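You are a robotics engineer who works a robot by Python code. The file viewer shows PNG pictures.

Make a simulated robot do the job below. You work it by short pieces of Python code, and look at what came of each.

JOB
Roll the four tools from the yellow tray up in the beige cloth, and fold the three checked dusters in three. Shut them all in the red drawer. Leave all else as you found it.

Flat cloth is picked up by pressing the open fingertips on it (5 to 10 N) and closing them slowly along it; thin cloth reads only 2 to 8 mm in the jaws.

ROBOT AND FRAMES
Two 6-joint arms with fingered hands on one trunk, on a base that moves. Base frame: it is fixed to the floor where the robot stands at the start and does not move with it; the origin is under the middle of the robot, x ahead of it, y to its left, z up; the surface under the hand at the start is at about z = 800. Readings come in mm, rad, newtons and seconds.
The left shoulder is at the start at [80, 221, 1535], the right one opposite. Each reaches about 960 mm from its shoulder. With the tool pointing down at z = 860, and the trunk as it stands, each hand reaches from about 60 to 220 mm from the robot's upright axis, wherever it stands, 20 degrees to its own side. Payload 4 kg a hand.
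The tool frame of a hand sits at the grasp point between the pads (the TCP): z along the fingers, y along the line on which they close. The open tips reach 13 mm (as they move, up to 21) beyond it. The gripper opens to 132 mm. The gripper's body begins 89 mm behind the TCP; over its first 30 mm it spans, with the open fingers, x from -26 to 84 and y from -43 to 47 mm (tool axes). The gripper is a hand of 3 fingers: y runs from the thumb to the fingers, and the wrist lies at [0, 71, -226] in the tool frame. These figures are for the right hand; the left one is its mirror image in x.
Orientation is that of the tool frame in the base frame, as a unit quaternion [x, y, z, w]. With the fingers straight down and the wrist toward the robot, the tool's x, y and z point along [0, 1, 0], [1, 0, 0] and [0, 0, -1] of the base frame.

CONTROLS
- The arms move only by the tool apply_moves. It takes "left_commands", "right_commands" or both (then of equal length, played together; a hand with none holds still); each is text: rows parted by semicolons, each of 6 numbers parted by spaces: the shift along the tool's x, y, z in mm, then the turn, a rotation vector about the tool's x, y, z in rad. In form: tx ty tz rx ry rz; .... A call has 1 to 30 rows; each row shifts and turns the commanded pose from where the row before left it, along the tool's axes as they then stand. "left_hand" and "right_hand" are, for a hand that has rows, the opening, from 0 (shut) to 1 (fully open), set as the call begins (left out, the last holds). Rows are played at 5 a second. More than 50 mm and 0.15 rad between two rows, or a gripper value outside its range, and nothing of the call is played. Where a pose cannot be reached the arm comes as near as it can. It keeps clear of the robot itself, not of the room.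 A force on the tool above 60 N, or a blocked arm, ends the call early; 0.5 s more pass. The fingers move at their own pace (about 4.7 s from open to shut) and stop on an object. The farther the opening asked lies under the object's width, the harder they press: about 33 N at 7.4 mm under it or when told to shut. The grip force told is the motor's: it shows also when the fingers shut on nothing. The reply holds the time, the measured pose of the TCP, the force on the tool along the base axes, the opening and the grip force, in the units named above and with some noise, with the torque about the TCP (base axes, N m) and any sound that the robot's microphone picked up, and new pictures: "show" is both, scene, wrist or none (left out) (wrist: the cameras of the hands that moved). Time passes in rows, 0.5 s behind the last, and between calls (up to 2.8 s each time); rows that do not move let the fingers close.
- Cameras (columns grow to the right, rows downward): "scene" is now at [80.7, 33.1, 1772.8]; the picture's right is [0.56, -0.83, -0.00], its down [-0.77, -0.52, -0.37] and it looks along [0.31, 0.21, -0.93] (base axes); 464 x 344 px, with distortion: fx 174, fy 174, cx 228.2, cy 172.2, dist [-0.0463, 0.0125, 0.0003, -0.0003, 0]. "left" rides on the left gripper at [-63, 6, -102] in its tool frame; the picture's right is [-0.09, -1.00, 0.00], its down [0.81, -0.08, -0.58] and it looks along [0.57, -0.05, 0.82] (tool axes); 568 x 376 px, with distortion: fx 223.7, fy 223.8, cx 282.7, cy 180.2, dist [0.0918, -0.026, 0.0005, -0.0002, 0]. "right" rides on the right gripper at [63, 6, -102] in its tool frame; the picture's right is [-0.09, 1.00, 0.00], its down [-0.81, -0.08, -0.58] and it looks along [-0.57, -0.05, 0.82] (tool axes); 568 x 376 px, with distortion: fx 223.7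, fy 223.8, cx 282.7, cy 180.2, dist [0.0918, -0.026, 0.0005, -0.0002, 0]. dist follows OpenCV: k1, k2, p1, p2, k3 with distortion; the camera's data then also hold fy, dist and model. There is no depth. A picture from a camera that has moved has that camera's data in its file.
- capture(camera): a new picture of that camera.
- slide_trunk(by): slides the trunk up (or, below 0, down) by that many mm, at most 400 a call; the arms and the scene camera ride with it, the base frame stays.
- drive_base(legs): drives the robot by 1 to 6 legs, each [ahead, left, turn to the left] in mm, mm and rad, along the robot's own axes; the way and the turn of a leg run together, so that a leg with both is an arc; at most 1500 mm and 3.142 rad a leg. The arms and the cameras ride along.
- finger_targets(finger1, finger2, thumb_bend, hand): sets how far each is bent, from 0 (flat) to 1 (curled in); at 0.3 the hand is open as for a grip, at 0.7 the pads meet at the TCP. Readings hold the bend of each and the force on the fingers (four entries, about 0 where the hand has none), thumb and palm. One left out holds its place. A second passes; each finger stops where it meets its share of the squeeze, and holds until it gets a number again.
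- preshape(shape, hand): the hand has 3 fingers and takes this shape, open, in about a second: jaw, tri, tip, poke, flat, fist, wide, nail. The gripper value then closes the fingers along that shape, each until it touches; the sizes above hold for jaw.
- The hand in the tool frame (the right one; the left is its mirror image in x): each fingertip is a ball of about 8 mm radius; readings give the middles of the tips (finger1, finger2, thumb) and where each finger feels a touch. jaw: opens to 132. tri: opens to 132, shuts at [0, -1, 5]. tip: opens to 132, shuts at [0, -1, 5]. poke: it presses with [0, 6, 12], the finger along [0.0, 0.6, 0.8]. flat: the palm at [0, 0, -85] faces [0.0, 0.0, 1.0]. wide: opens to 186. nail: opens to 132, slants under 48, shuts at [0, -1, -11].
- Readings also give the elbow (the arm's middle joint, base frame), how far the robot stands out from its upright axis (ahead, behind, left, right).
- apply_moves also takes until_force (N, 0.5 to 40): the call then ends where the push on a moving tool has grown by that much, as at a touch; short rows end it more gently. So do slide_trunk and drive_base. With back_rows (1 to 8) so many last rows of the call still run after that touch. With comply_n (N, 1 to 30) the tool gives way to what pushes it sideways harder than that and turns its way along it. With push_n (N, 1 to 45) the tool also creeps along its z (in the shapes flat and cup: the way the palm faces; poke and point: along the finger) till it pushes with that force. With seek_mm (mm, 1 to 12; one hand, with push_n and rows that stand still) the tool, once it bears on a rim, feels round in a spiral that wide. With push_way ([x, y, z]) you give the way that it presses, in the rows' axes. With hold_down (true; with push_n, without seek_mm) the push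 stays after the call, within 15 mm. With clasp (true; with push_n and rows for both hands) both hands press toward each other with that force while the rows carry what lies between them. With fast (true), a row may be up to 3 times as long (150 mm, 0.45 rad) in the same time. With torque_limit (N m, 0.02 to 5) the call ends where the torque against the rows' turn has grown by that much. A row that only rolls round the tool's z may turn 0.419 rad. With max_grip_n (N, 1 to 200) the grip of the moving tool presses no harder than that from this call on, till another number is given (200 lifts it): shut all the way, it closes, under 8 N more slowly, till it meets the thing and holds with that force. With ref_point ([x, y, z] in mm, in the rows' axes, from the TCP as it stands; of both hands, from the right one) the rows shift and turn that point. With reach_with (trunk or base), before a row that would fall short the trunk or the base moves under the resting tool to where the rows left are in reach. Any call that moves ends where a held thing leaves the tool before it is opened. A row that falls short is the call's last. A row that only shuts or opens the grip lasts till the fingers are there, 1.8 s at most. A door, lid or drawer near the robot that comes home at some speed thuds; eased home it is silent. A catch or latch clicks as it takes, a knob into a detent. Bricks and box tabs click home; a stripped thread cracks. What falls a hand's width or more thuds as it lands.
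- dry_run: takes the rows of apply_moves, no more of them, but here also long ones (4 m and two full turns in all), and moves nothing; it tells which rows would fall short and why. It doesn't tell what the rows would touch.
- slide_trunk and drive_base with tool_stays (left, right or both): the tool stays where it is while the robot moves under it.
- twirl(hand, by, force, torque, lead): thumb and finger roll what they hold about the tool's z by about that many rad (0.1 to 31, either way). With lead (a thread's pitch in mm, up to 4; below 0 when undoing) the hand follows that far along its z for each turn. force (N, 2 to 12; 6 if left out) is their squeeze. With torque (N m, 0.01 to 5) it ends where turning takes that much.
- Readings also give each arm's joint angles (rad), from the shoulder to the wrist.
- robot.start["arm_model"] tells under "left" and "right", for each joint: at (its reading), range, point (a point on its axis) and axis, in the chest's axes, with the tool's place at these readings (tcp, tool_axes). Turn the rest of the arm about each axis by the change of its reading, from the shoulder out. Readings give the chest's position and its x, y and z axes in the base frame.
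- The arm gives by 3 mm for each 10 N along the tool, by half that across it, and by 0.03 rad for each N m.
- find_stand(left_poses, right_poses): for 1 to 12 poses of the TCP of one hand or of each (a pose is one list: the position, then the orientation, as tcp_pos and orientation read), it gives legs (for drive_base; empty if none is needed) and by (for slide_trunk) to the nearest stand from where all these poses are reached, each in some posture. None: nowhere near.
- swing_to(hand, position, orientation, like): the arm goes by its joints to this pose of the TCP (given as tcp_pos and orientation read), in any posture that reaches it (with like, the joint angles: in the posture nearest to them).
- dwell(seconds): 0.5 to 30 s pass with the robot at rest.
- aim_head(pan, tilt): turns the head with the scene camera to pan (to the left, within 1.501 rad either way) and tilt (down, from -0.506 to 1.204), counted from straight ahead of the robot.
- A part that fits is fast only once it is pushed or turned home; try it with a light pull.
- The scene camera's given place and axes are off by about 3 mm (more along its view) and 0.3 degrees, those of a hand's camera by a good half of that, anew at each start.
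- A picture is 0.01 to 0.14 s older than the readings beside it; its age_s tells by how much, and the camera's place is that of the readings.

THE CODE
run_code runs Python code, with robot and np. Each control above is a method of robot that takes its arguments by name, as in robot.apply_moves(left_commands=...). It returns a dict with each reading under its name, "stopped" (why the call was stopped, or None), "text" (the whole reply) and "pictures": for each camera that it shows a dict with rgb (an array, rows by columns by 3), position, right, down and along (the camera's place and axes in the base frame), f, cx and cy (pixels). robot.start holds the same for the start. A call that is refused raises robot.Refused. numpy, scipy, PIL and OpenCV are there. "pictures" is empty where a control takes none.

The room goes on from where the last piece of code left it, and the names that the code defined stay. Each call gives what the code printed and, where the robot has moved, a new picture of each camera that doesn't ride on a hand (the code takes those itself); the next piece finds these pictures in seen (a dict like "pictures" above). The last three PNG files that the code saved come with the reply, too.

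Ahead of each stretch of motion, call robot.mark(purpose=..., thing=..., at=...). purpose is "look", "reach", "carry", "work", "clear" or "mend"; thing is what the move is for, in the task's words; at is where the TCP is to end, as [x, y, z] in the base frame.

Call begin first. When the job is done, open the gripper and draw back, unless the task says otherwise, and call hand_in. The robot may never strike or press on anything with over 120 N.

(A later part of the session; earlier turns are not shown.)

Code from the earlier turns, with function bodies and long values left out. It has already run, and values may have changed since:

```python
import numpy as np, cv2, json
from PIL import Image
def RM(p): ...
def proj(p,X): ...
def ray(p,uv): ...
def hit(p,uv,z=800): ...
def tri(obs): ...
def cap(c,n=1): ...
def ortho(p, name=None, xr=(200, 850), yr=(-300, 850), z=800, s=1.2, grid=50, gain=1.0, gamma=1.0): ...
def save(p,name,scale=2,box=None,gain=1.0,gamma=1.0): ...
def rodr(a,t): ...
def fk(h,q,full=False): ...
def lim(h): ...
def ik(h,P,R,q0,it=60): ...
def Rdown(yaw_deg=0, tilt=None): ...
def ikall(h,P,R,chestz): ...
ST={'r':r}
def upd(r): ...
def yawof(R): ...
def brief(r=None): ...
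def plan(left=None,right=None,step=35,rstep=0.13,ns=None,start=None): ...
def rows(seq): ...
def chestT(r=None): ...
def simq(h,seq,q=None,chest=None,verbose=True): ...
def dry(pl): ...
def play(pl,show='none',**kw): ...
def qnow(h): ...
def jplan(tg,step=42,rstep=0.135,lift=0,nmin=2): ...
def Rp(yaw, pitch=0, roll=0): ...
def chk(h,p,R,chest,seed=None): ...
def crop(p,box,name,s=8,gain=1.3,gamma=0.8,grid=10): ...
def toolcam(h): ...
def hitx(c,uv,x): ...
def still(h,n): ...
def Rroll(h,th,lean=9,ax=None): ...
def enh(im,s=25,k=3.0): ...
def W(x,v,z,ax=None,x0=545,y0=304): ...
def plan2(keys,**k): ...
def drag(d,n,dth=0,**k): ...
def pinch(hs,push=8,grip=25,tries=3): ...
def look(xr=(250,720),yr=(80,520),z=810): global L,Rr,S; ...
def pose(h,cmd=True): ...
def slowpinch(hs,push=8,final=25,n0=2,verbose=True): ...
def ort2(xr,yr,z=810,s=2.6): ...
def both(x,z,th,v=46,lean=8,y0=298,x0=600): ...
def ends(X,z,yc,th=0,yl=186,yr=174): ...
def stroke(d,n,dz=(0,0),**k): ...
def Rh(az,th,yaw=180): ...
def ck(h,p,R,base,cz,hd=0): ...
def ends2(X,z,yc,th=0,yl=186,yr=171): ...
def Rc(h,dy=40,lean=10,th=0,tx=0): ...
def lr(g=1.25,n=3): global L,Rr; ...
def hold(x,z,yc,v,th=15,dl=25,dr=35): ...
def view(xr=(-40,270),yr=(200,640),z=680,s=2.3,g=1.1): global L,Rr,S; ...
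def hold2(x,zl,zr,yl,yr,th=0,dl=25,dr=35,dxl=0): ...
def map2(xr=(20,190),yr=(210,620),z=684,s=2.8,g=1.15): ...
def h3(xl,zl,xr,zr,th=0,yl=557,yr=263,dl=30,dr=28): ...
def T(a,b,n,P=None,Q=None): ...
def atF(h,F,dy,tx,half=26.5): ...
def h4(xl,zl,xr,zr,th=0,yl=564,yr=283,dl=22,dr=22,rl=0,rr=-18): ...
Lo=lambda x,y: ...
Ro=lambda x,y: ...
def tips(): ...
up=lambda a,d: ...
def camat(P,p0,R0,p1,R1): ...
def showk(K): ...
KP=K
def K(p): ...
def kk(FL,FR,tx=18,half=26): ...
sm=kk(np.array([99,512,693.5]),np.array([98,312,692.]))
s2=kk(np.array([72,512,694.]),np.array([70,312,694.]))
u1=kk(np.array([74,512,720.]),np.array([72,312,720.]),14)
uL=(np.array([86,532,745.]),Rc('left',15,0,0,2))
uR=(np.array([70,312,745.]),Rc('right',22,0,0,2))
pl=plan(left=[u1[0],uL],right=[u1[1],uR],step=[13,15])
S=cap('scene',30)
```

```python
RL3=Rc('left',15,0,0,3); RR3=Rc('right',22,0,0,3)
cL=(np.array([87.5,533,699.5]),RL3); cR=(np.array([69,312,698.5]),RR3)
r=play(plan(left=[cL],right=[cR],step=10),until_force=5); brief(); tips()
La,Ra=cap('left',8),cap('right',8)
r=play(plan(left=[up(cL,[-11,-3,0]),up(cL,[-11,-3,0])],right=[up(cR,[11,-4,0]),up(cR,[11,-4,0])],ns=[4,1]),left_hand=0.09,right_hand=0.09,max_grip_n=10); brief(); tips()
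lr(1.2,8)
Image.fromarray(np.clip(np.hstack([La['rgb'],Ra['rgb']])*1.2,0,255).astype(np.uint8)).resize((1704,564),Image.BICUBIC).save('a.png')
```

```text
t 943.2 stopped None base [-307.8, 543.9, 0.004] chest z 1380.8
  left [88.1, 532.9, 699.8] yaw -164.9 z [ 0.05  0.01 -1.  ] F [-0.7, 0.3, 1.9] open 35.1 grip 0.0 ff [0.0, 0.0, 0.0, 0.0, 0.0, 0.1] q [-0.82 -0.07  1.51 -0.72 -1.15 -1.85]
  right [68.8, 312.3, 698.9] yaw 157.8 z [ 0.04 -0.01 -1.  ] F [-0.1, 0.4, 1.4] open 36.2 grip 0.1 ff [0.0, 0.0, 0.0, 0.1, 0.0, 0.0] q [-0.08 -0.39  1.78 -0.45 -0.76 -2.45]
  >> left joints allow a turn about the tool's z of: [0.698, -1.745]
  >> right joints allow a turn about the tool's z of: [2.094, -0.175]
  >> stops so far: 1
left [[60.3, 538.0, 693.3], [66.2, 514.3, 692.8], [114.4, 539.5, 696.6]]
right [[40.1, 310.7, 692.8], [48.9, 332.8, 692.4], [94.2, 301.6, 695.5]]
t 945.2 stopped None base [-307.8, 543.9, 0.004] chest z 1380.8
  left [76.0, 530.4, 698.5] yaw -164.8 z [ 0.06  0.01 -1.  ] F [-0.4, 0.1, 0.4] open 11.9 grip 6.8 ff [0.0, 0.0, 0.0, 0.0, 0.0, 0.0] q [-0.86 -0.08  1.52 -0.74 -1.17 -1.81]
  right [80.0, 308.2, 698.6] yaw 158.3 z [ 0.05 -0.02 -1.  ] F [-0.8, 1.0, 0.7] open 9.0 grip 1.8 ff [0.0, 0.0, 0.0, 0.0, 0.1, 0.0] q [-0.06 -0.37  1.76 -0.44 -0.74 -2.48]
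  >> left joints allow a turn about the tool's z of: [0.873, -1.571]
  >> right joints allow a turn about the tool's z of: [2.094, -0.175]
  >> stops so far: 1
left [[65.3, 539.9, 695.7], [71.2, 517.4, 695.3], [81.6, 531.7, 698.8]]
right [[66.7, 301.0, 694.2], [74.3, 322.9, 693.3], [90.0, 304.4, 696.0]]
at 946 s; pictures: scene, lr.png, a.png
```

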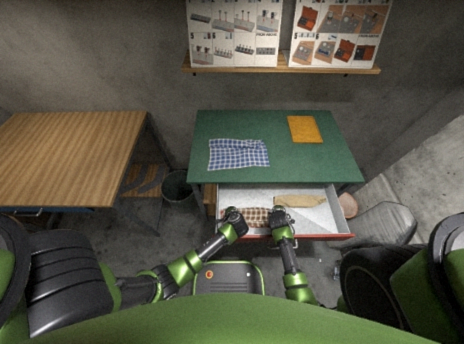

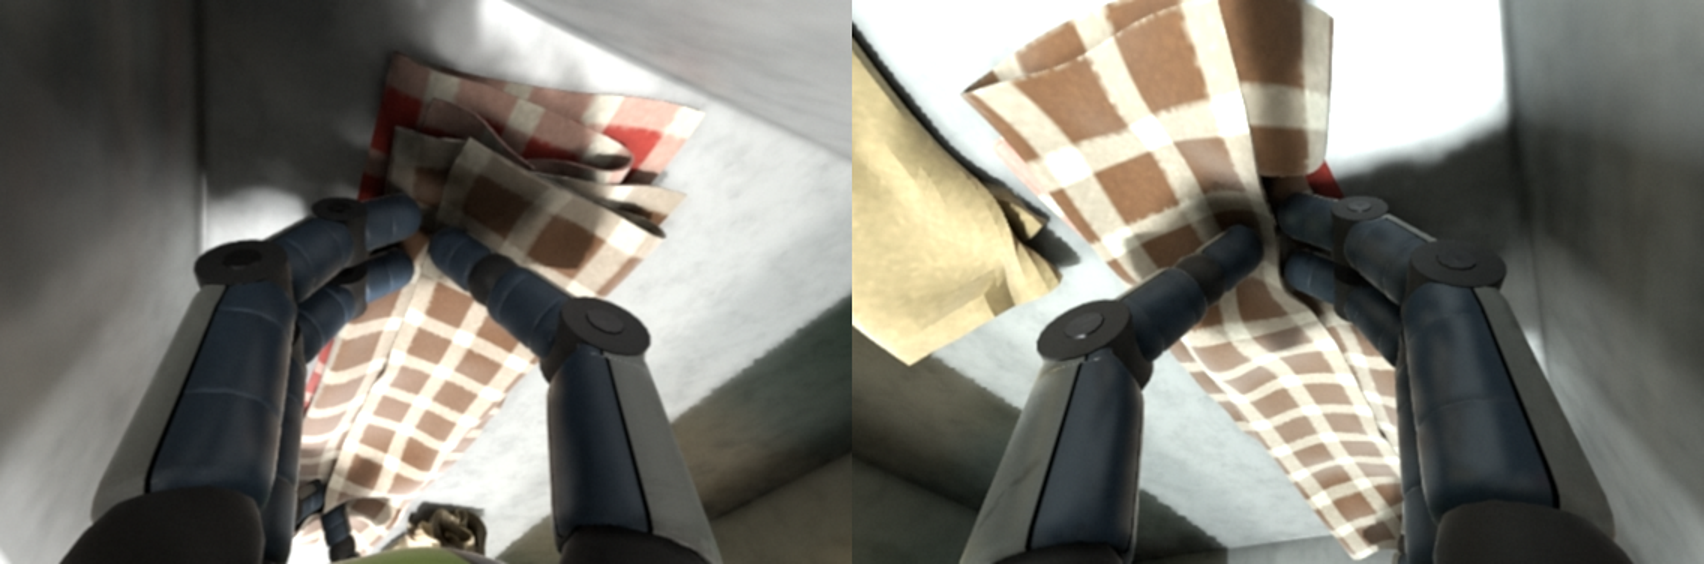

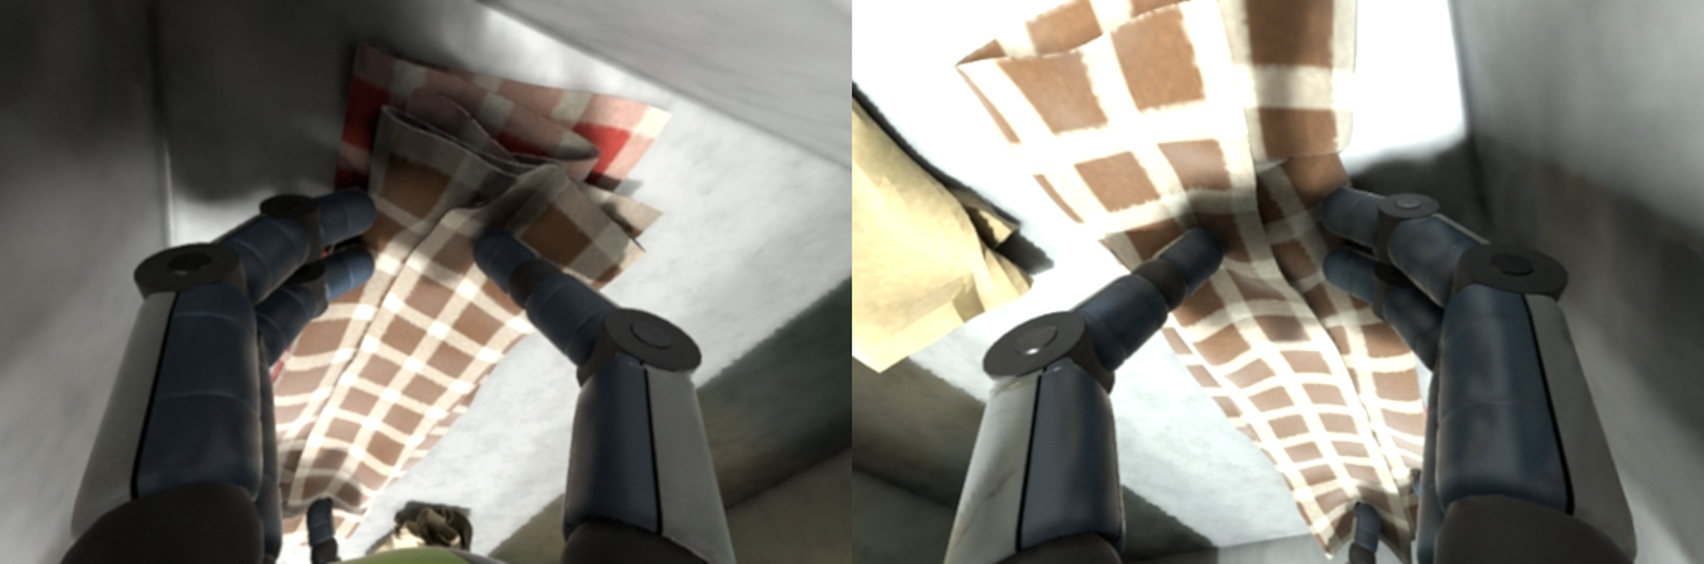

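```python
pl=plan(left=[(np.array([77,530,725.]),RL3),(np.array([92,540,835.]),Rc('left',18,0,0,0))],right=[(np.array([80,308,725.]),RR3),(np.array([92,285,835.]),Rc('right',25,0,0,0))],step=[13,30]); dry(pl)
robot.mark(purpose='clear',thing='brown checked duster',at=[92,540,835])
r=play(plan(left=[(np.array([77,530,722.]),RL3)],right=[(np.array([80,308,722.]),RR3)],step=12))
r=play(plan(left=[(np.array([92,540,835.]),Rc('left',18,0,0,0))],right=[(np.array([92,285,835.]),Rc('right',25,0,0,0))],step=30),left_hand=0.26,right_hand=0.26); brief()
L=cap('left',30); Rr=cap('right',30)
map2(xr=(0,190),yr=(200,620),z=690,s=2.8,g=1.0)
lr(1.1,10)
```

```text
every row is in reach
left fingertips at the last pose, as now bent (base frame): [[79.0, 549.0, 831.0], [85.0, 525.0, 830.0], [103.0, 544.0, 832.0]]
right fingertips at the last pose, as now bent (base frame): [[77.0, 279.0, 830.0], [87.0, 301.0, 830.0], [103.0, 280.0, 831.0]]
t 948.7 stopped None base [-307.8, 543.9, 0.004] chest z 1380.8
  left [92.4, 540.2, 835.4] yaw -162.2 z [-0.  0. -1.] F [-0.7, 0.3, 0.0] open 33.9 grip 0.0 ff [0.0, 0.0, 0.0, 0.0, 0.0, 0.0] q [-0.78 -0.06  1.91 -0.61 -1.5  -2.12]
  right [92.2, 284.9, 834.9] yaw 155.1 z [ 0.  0. -1.] F [-0.5, 0.6, 0.7] open 33.9 grip 0.0 ff [0.0, 0.0, 0.0, 0.0, 0.0, 0.0] q [ 0.04 -0.33  2.15 -0.27 -1.17 -2.73]
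  >> left joints allow a turn about the tool's z of: [0.698, -0.698]
  >> right joints allow a turn about the tool's z of: [1.396, -0.175]
  >> stops so far: 1
at 949 s; pictures: scene, o.png, lr.png
```

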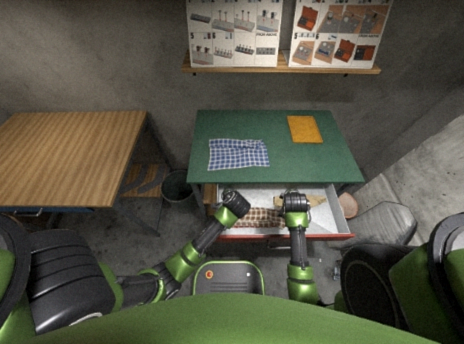

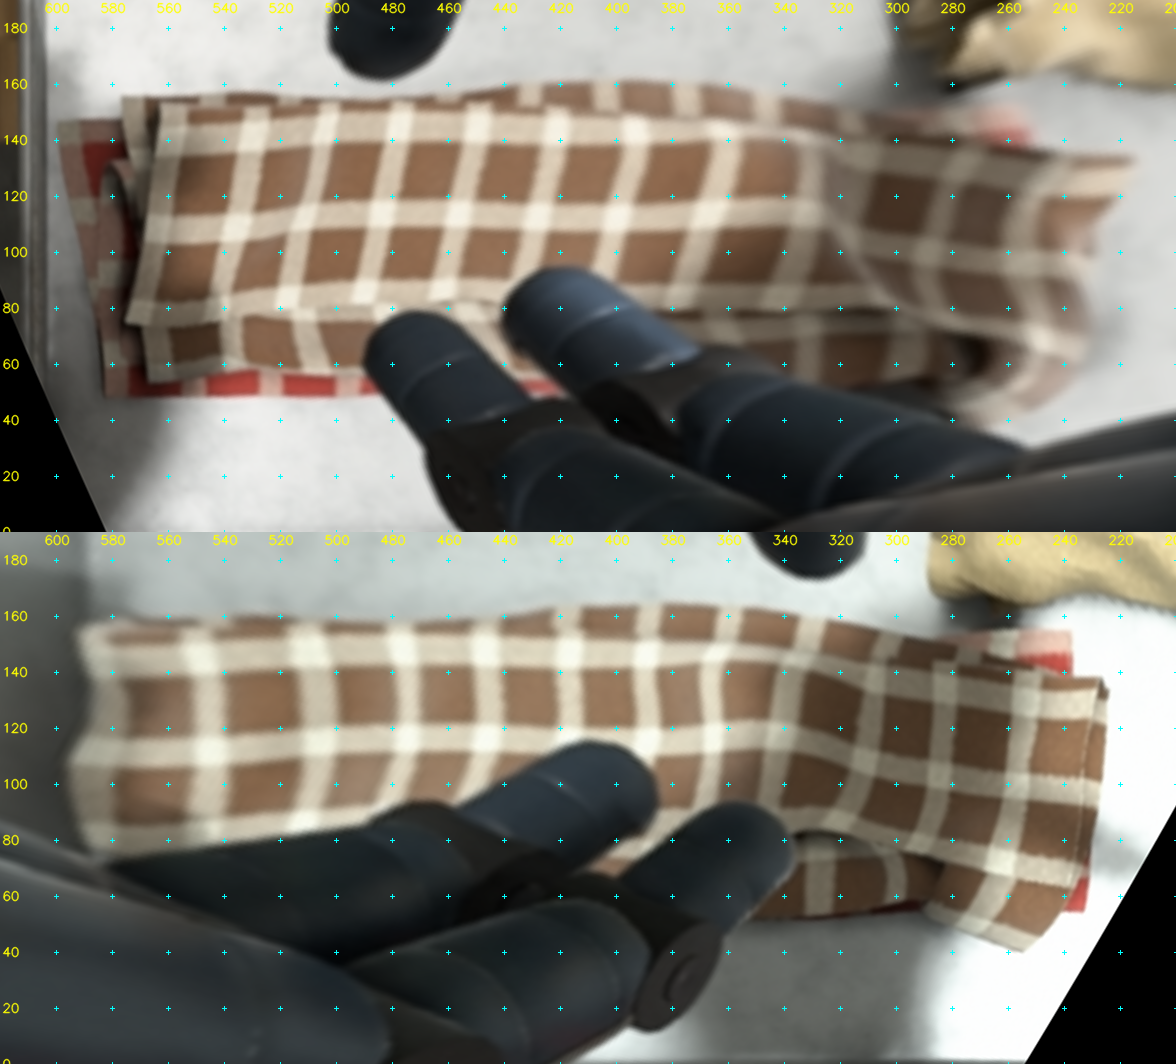

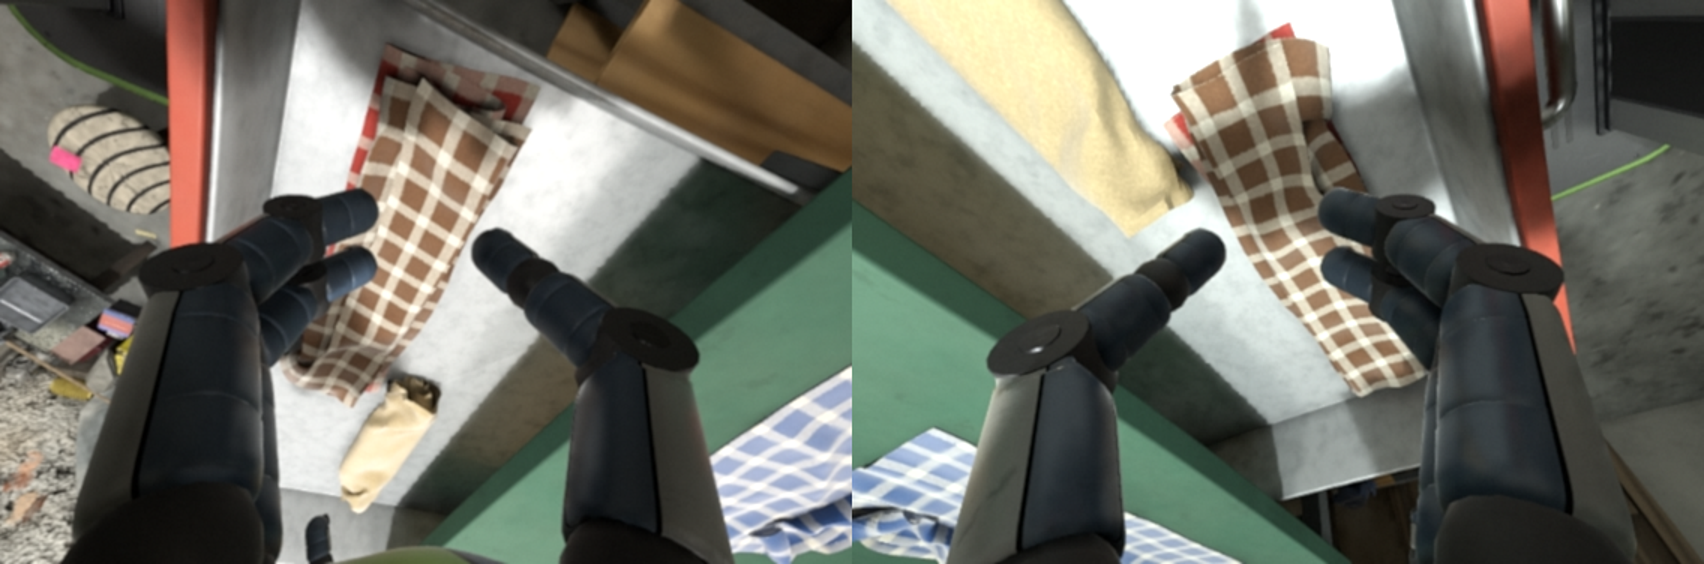

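```python
PL=(np.array([373,644.5,818.]),Rc('left',11,0,0,-1)); PR=(np.array([402.5,327.5,818.]),Rc('right',15,0,0,-1))
pl=plan(left=[(np.array([220,590,872.]),Rc('left',15,0,0,0)),up(PL,[-12,-3,40]),PL],right=[(np.array([235,305,872.]),Rc('right',21,0,0,0)),up(PR,[-12,0,40]),PR],step=[40,40,12]); dry(pl)
for h in ('left','right'): simq(h,pl[h])
```

```text
every row is in reach
left fingertips at the last pose, as now bent (base frame): [[345.0, 653.0, 814.0], [350.0, 629.0, 814.0], [399.0, 651.0, 814.0]]
right fingertips at the last pose, as now bent (base frame): [[375.0, 322.0, 813.0], [382.0, 346.0, 813.0], [428.0, 321.0, 813.0]]
left rows 12 worst err 0.3 min margin 0.35 end q [-0.24  0.49  1.12 -0.32 -1.   -2.62]
right rows 12 worst err 0.3 min margin 0.20 end q [-0.04  0.54  1.04 -0.23 -0.93 -2.77]
at 949 s; pictures: scene
```

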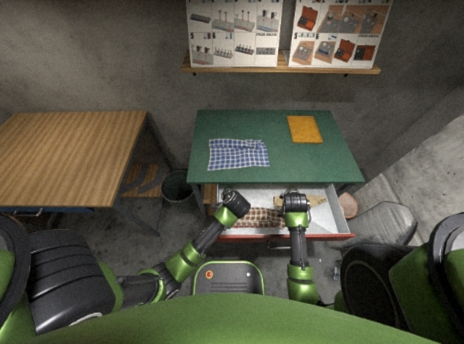

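```python
robot.mark(purpose='reach',thing='blue checked duster (two near corners)',at=[373,644.5,814])
r=play(pl,left_hand=0.285,right_hand=0.285); brief(); tips()
L=cap('left',15); Rr=cap('right',15)
def ovl(P,h,xr,yr,z=802,s=6):
    im=ortho(P,None,xr=xr,yr=yr,z=z,s=s,grid=10,gain=1.5,gamma=0.8); p,R=pose(h,False)
    for t in ST['r'][h+'_fingertips']:
        q=p+R@np.array(t); cv2.circle(im,(int((yr[1]-q[1])*s),int((xr[1]-q[0])*s)),int(8*s),(255,0,0),1); cv2.circle(im,(int((yr[1]-q[1])*s),int((xr[1]-q[0])*s)),3,(255,0,0),-1)
    return im
Image.fromarray(np.hstack([ovl(L,'left',(320,440),(590,690)),ovl(Rr,'right',(345,465),(285,385))])).save('o.png')
```

```text
t 951.5 stopped None base [-307.8, 543.9, 0.004] chest z 1380.8
  left [372.9, 645.8, 818.6] yaw -168.8 z [-0.02 -0.   -1.  ] F [-0.4, 0.1, 0.8] open 37.1 grip 0.0 ff [0.0, 0.0, 0.0, 0.0, 0.0, 0.1] q [-0.25  0.47  1.16 -0.32 -1.02 -2.62]
  right [402.8, 327.5, 817.3] yaw 164.7 z [-0.02  0.01 -1.  ] F [-0.5, 0.4, 1.2] open 37.4 grip 0.0 ff [0.0, 0.0, 0.0, 0.0, 0.1, 0.1] q [-0.04  0.53  1.07 -0.23 -0.95 -2.77]
  >> left joints allow a turn about the tool's z of: [0.175, -1.396]
  >> right joints allow a turn about the tool's z of: [1.222, -0.175]
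  >> stops so far: 1
left [[344.0, 652.4, 813.7], [348.7, 628.7, 814.4], [400.4, 651.7, 814.0]]
right [[373.8, 323.8, 812.9], [379.5, 346.1, 812.5], [428.8, 319.9, 813.4]]
at 951 s; pictures: scene, o.png
```

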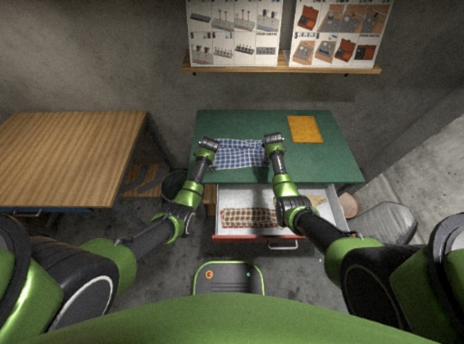

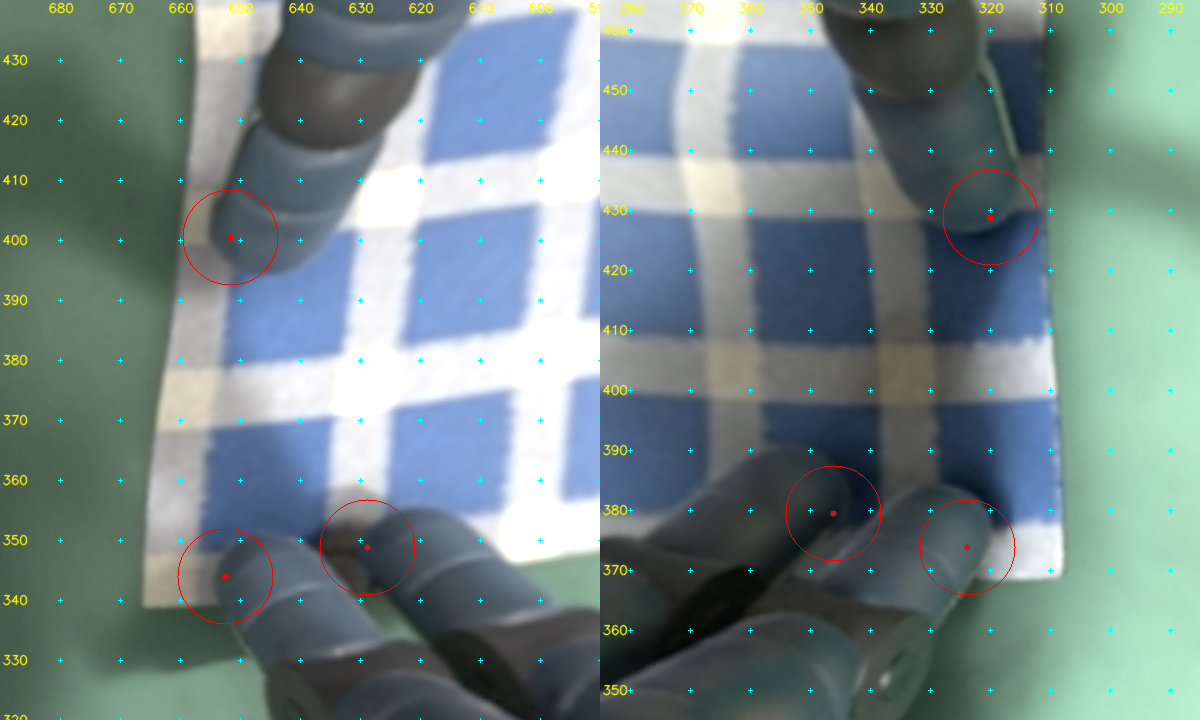

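```python
r=slowpinch(['left','right'],push=7,final=25,n0=3); brief(); tips()
print(ST['r']['left_fingertips'],ST['r']['right_fingertips'])
lr(1.4,10)
```

```text
slow 0  [(4.6, 6.6, 6.7), (9.3, 7.3, 8.3)]
  firm  [(5.5, 25.2, 2.8), (6.7, 25.4, 2.8)]
t 957.3 stopped None base [-307.7, 543.9, 0.004] chest z 1380.7
  left [372.5, 645.5, 815.0] yaw -168.8 z [-0.02 -0.   -1.  ] F [-1.8, -0.7, 2.8] open 5.5 grip 25.2 ff [0.0, 0.1, 0.0, 0.0, 0.0, 0.0] q [-0.24  0.48  1.14 -0.32 -1.01 -2.61]
  right [402.6, 327.3, 811.9] yaw 164.7 z [-0.02  0.01 -1.  ] F [0.5, 0.3, 2.8] open 6.7 grip 25.4 ff [0.0, 0.0, 0.0, 0.0, 0.0, 0.0] q [-0.04  0.53  1.05 -0.24 -0.93 -2.76]
  >> left joints allow a turn about the tool's z of: [0.175, -1.396]
  >> right joints allow a turn about the tool's z of: [1.222, -0.175]
  >> stops so far: 1
left [[353.9, 655.2, 812.2], [361.3, 631.2, 810.3], [371.9, 645.2, 813.8]]
right [[398.2, 316.3, 811.1], [412.5, 337.0, 810.3], [412.8, 324.8, 811.7]]
[[-13.1, 16.3, 3.1], [11.8, 13.7, 4.9], [0.2, 0.6, 1.2]] [[11.8, 1.3, 0.8], [-12.0, -7.0, 1.5], [-0.3, -10.5, 0.0]]
at 957 s; pictures: scene, lr.png
```

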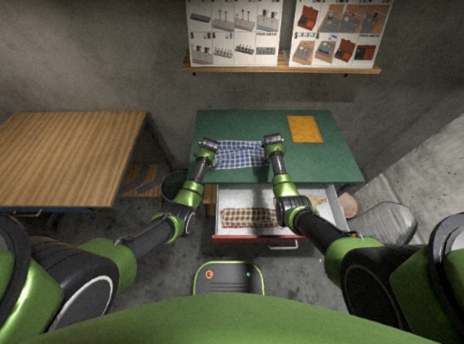

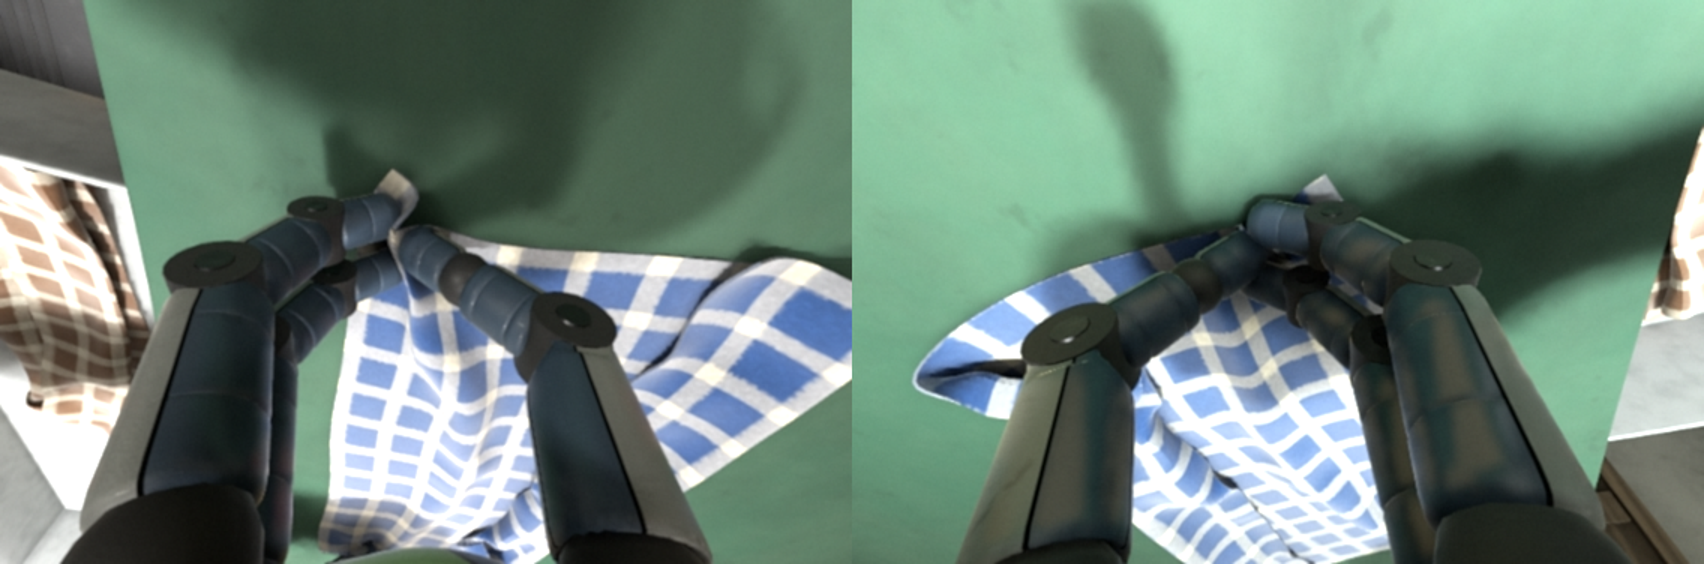

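```python
robot.mark(purpose='carry',thing='blue checked duster',at=[155,575,975])
pl=plan(left=[(np.array([373,645.5,830.]),PL[1]),(np.array([378,645.5,860.]),PL[1])],right=[(np.array([400,327.5,828.]),PR[1]),(np.array([396,328,858.]),PR[1])],step=[7,12])
r=play(pl,left_hand=0.0,right_hand=0.0,max_grip_n=25); brief(); tips()
print(ST['r']['left_fingertips'],ST['r']['right_fingertips'])
lr(1.3,10)
crop(L,(220,90,340,210),'a.png',8,1.9,0.7); crop(Rr,(220,90,340,210),'b.png',8,1.6,0.7)
```

```text
t 959.0 stopped None base [-307.8, 543.9, 0.004] chest z 1380.8
  left [377.0, 645.7, 859.9] yaw -168.8 z [-0.02 -0.   -1.  ] F [-0.7, 0.3, -0.3] open 5.5 grip 25.5 ff [0.0, 0.0, 0.0, 0.1, 0.0, 0.1] q [-0.24  0.49  1.26 -0.3  -1.13 -2.66]
  right [395.4, 328.9, 857.6] yaw 165.3 z [-0.01  0.01 -1.  ] F [0.1, 0.7, 0.6] open 6.7 grip 25.4 ff [0.0, 0.1, 0.1, 0.0, 0.0, 0.0] q [-0.04  0.5   1.23 -0.21 -1.08 -2.81]
  >> left joints allow a turn about the tool's z of: [0.175, -1.745]
  >> right joints allow a turn about the tool's z of: [1.571, 0.0]
  >> stops so far: 1
left [[358.4, 655.4, 857.1], [365.8, 631.5, 855.2], [376.4, 645.4, 858.7]]
right [[391.1, 317.8, 856.8], [405.2, 338.7, 856.0], [405.6, 326.5, 857.4]]
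[[-13.1, 16.3, 3.1], [11.8, 13.7, 4.9], [0.2, 0.6, 1.2]] [[11.8, 1.3, 0.8], [-12.0, -7.0, 1.5], [-0.3, -10.5, 0.0]]
at 959 s; pictures: scene, lr.png, a.png, b.png
```

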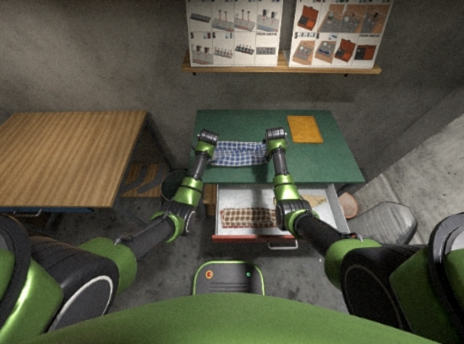

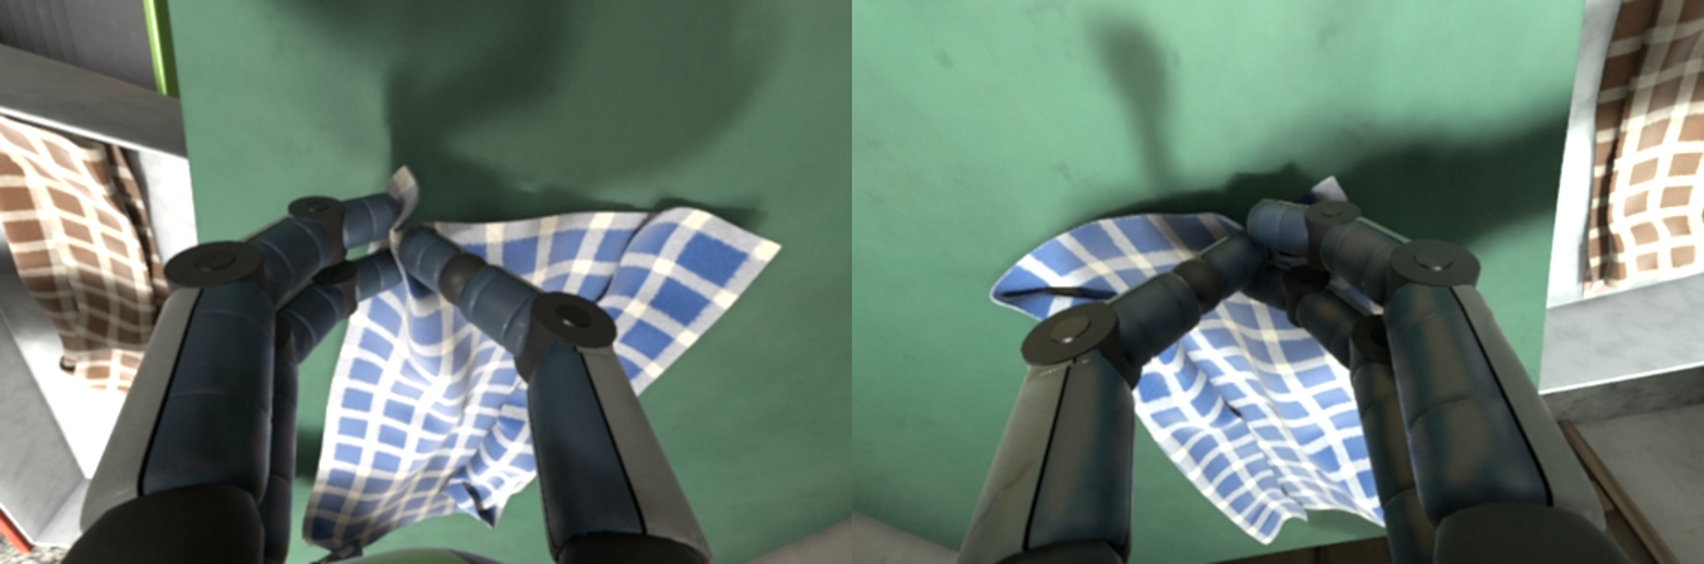

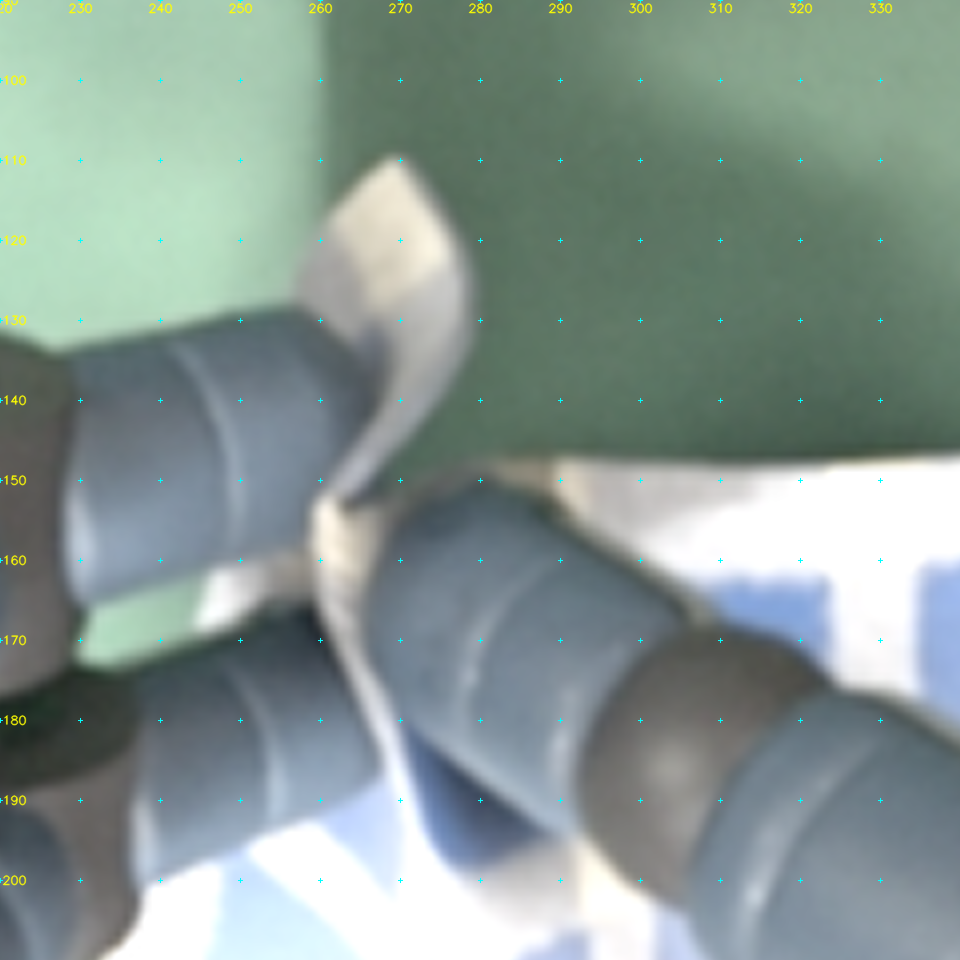

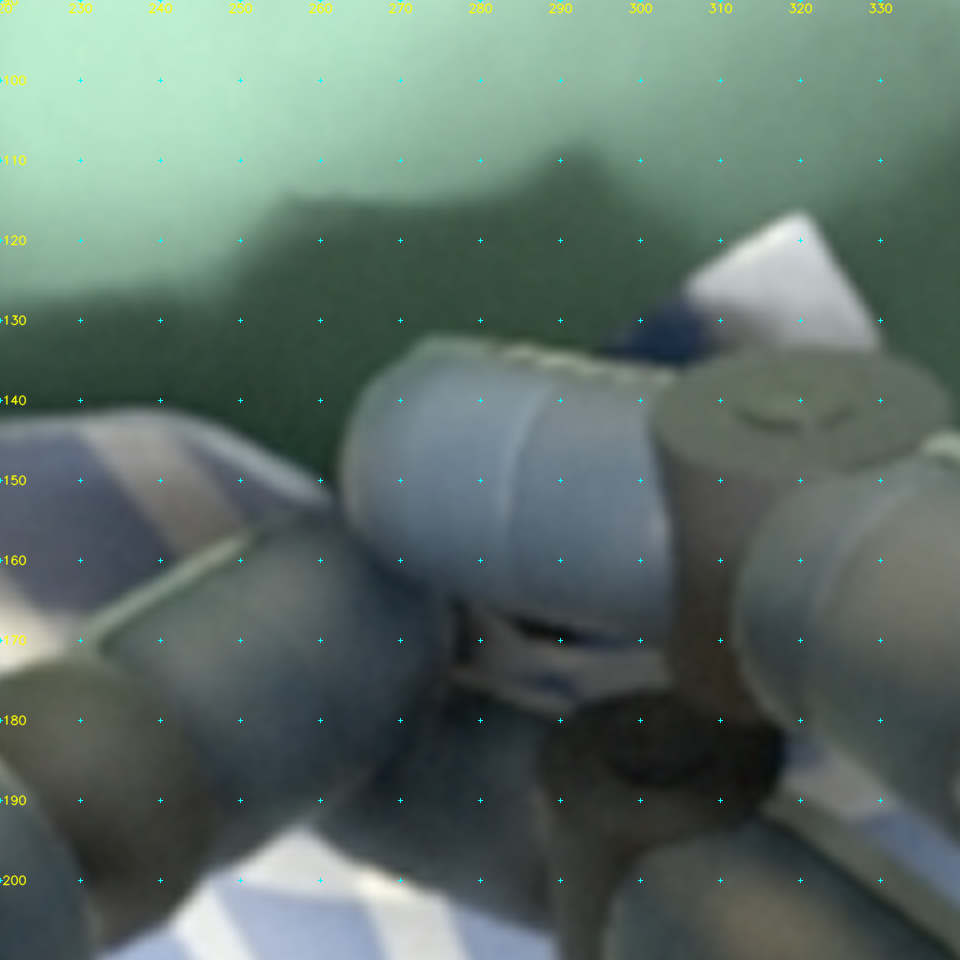

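```python
keys=[KP(392,930,402,928,645,328,0,12,17),KP(392,1020,396,1018,642,325,5,13,20),KP(340,1100,342,1098,625,308,10,15,24),KP(230,1085,230,1083,582,265,10,17,28),KP(160,1010,160,1008,562,245,5,18,32)]
pl=plan2(keys,step=[24,28,30,32,28]); dry(pl)
for h in ('left','right'): simq(h,pl[h])
```

```text
every row is in reach
left fingertips at the last pose, as now bent (base frame): [[141.0, 570.0, 1005.0], [150.0, 547.0, 1004.0], [158.0, 563.0, 1009.0]]
right fingertips at the last pose, as now bent (base frame): [[153.0, 236.0, 1008.0], [173.0, 252.0, 1008.0], [170.0, 240.0, 1010.0]]
left rows 19 worst err 0.0 min margin 0.24 end q [-0.64  0.18  2.16 -0.61 -1.76 -2.48]
right rows 19 worst err 0.0 min margin 0.15 end q [ 0.13  0.02  2.35 -0.26 -1.64 -2.82]
at 959 s; pictures: scene
```

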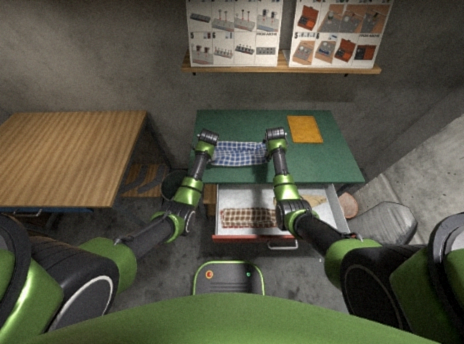

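```python
yl,yr=562,245
Z1=[KP(160,952,160,950,yl,yr,3,18,32),KP(148,937,148,935,yl,yr,2,18,32),KP(118,913,118,911,yl,yr,0,18,33),KP(50,854,50,852,yl,yr,0,18,35)]
Z2=[KP(70,839,70,837,yl,yr,0,18,34),KP(163,748,163,746,yl,yr,0,15,24)]
Z3=[KP(140,737,140,735,yl,yr,0,15,24),KP(100,716,100,714,yl,yr,0,15,24)]
pf=plan2(keys+Z1+Z2+Z3,step=30)
for h in ('left','right'):
    Q=simq(h,pf[h]); print(np.round(Q[18::2,:6],2))
print(np.round(lim('right'),2))
```

```text
left rows 38 worst err 0.0 min margin 0.24 end q [-0.71 -0.09  1.59 -0.62 -1.14 -2.01]
[[-0.58  0.27  2.15 -0.6  -1.77 -2.56]
 [-0.64  0.18  2.16 -0.61 -1.76 -2.48]
 [-0.63  0.11  2.06 -0.58 -1.65 -2.39]
 [-0.66  0.04  2.07 -0.57 -1.64 -2.34]
 [-0.71 -0.04  2.08 -0.58 -1.62 -2.27]
 [-0.78 -0.13  2.08 -0.61 -1.58 -2.17]
 [-0.78 -0.15  2.   -0.61 -1.5  -2.12]
 [-0.7  -0.09  1.84 -0.58 -1.36 -2.14]
 [-0.63 -0.01  1.66 -0.57 -1.22 -2.15]
 [-0.64 -0.02  1.58 -0.59 -1.15 -2.11]
 [-0.71 -0.09  1.59 -0.62 -1.14 -2.01]]
right rows 38 worst err 0.0 min margin 0.15 end q [ 0.19 -0.28  1.76 -0.21 -0.8  -2.82]
[[ 0.1   0.15  2.33 -0.26 -1.69 -2.83]
 [ 0.13  0.02  2.35 -0.26 -1.64 -2.82]
 [ 0.13 -0.05  2.24 -0.27 -1.49 -2.78]
 [ 0.14 -0.13  2.25 -0.27 -1.45 -2.77]
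 [ 0.15 -0.24  2.26 -0.28 -1.38 -2.74]
 [ 0.16 -0.36  2.26 -0.29 -1.27 -2.71]
 [ 0.16 -0.37  2.18 -0.29 -1.18 -2.69]
 [ 0.16 -0.28  2.01 -0.26 -1.08 -2.73]
 [ 0.15 -0.18  1.82 -0.23 -0.97 -2.78]
 [ 0.16 -0.19  1.74 -0.21 -0.88 -2.81]
 [ 0.19 -0.28  1.76 -0.21 -0.8  -2.82]]
[[-1.87  1.87]
 [-1.15  2.16]
 [ 0.03  2.57]
 [-2.86  2.86]
 [-2.01  2.01]
 [-3.    3.  ]]
at 959 s; pictures: none, as the robot has not moved
```

```python
r=play(pl); brief()
print(ST['r']['left_fingertips'],ST['r']['right_fingertips'])
lr(1.2,10)
S=cap('scene',30); c=proj(S,np.array([[150,405,850.]]))[0]
crop(S,(int(c[0])-55,int(c[1])-42,int(c[0])+60,int(c[1])+42),'c.png',10,1.5,0.8,grid=0)
```

```text
t 963.4 stopped None base [-307.8, 543.9, 0.004] chest z 1380.8
  left [160.1, 562.6, 1009.9] yaw -162.3 z [ 0.09  0.   -1.  ] F [-0.6, 0.4, 0.3] open 5.5 grip 24.8 ff [0.1, 0.1, 0.0, 0.0, 0.0, 0.0] q [-0.64  0.18  2.17 -0.61 -1.76 -2.48]
  right [160.5, 245.3, 1009.2] yaw 147.8 z [ 0.09 -0.01 -1.  ] F [-0.6, 0.7, 0.8] open 6.7 grip 25.0 ff [0.0, 0.0, 0.1, 0.0, 0.0, 0.0] q [ 0.13  0.03  2.36 -0.27 -1.64 -2.82]
  >> left joints allow a turn about the tool's z of: [0.524, -0.524]
  >> right joints allow a turn about the tool's z of: [0.873, -0.175]
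  >> stops so far: 1
[[-13.1, 16.3, 3.1], [11.8, 13.7, 4.9], [0.2, 0.6, 1.2]] [[11.8, 1.3, 0.8], [-12.0, -7.0, 1.5], [-0.7, -10.3, 1.1]]
at 967 s; pictures: scene, lr.png, c.png
```

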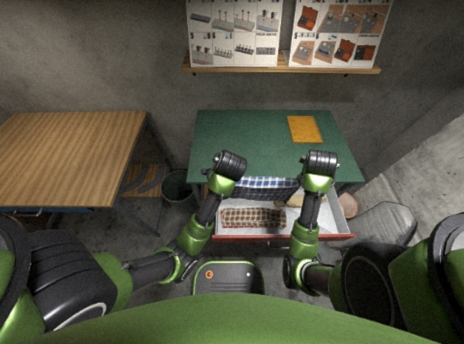

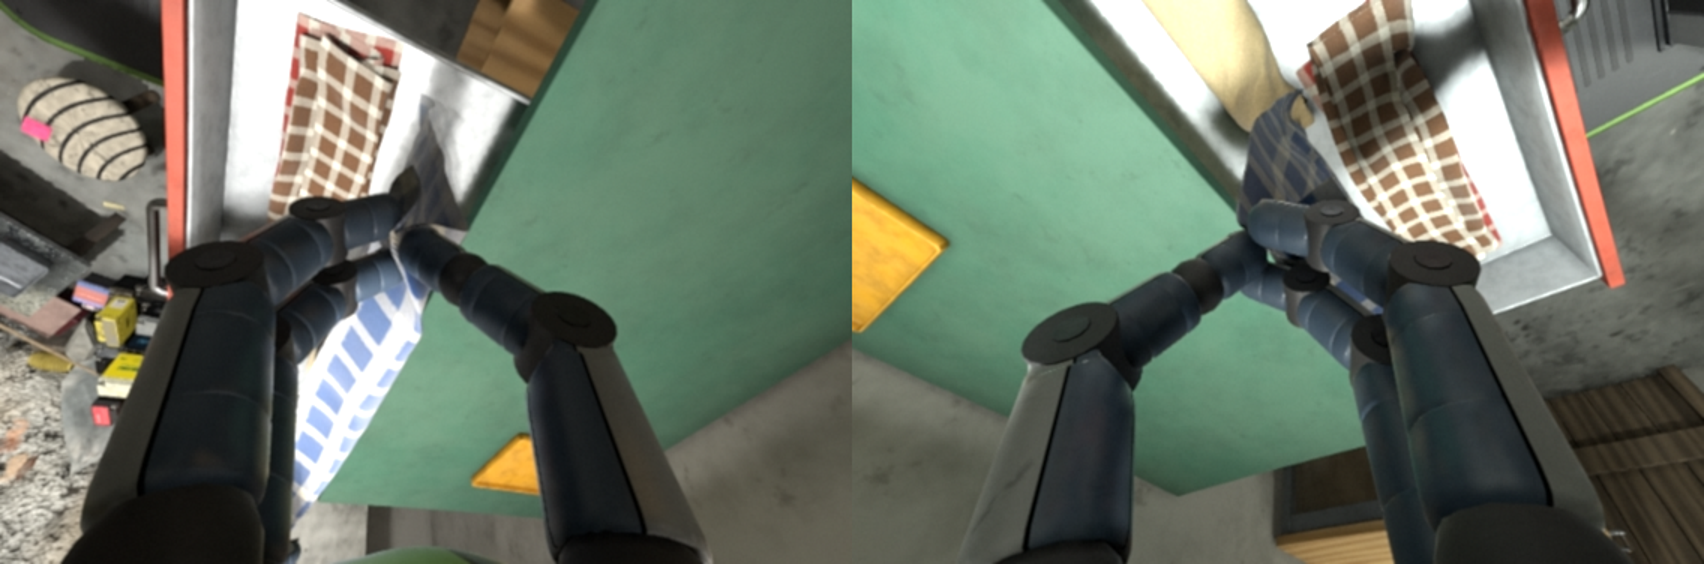

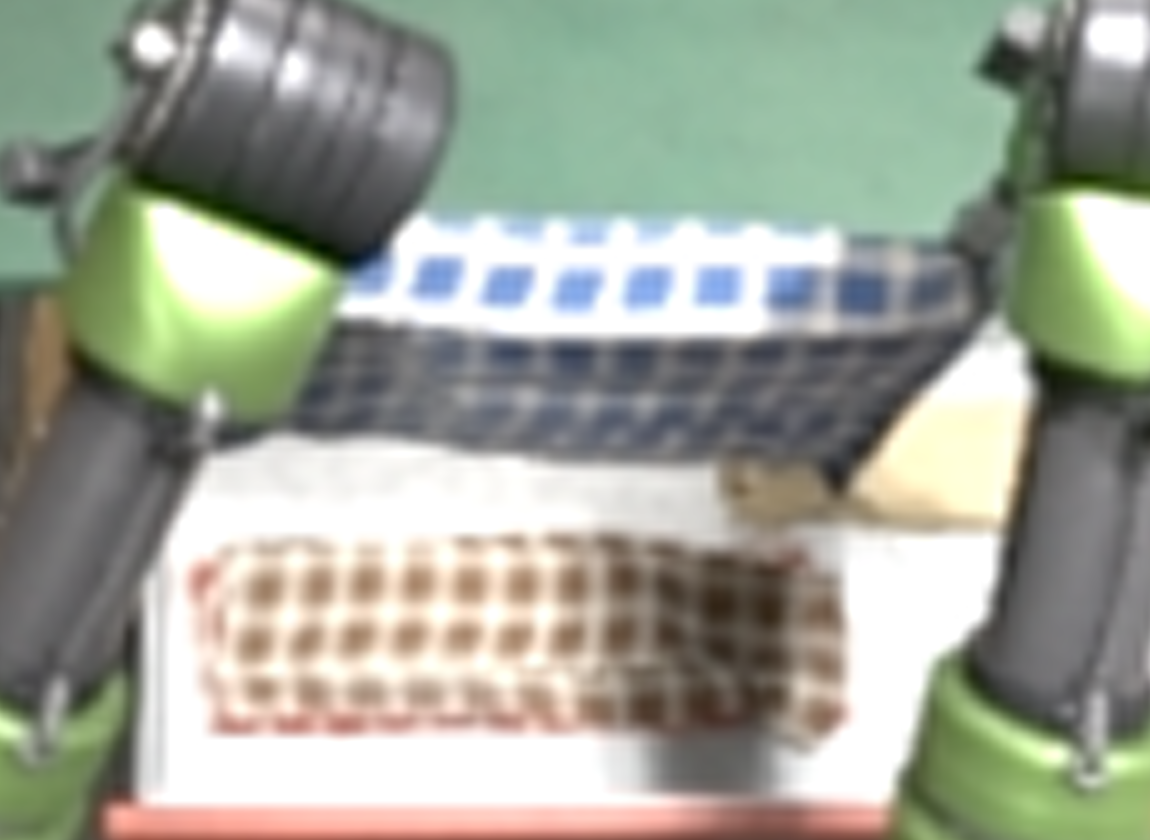

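```python
ox,oy=int(c[0])-55,int(c[1])-42
L=cap('left',30); Rr=cap('right',30)
crop(L,(240,45,340,175),'a.png',8,1.5,0.8); crop(Rr,(240,40,350,160),'b.png',8,1.5,0.75)
for z in (720,740,760,780):
    print(z,'L corner',np.round(hit(L,(283,65),z)),'R corner',np.round(hit(Rr,(299,61),z)),'S left',np.round(hit(S,(ox+22.0,oy+44.0),z)),'S mid',np.round(hit(S,(ox+58,oy+45.8),z)),'S right',np.round(hit(S,(ox+83.5,oy+48.8),z)))
```

```text
720 L corner [[183. 569. 720.]] R corner [[160. 250. 720.]] S left [[202. 575. 720.]] S mid [[191. 371. 720.]] S right [[172. 229. 720.]]
740 L corner [[180. 571. 740.]] R corner [[157. 247. 740.]] S left [[193. 574. 740.]] S mid [[182. 375. 740.]] S right [[164. 236. 740.]]
760 L corner [[177. 574. 760.]] R corner [[155. 245. 760.]] S left [[185. 573. 760.]] S mid [[173. 379. 760.]] S right [[155. 243. 760.]]
780 L corner [[174. 577. 780.]] R corner [[152. 242. 780.]] S left [[176. 573. 780.]] S mid [[165. 383. 780.]] S right [[147. 250. 780.]]
at 967 s; pictures: a.png, b.png
```

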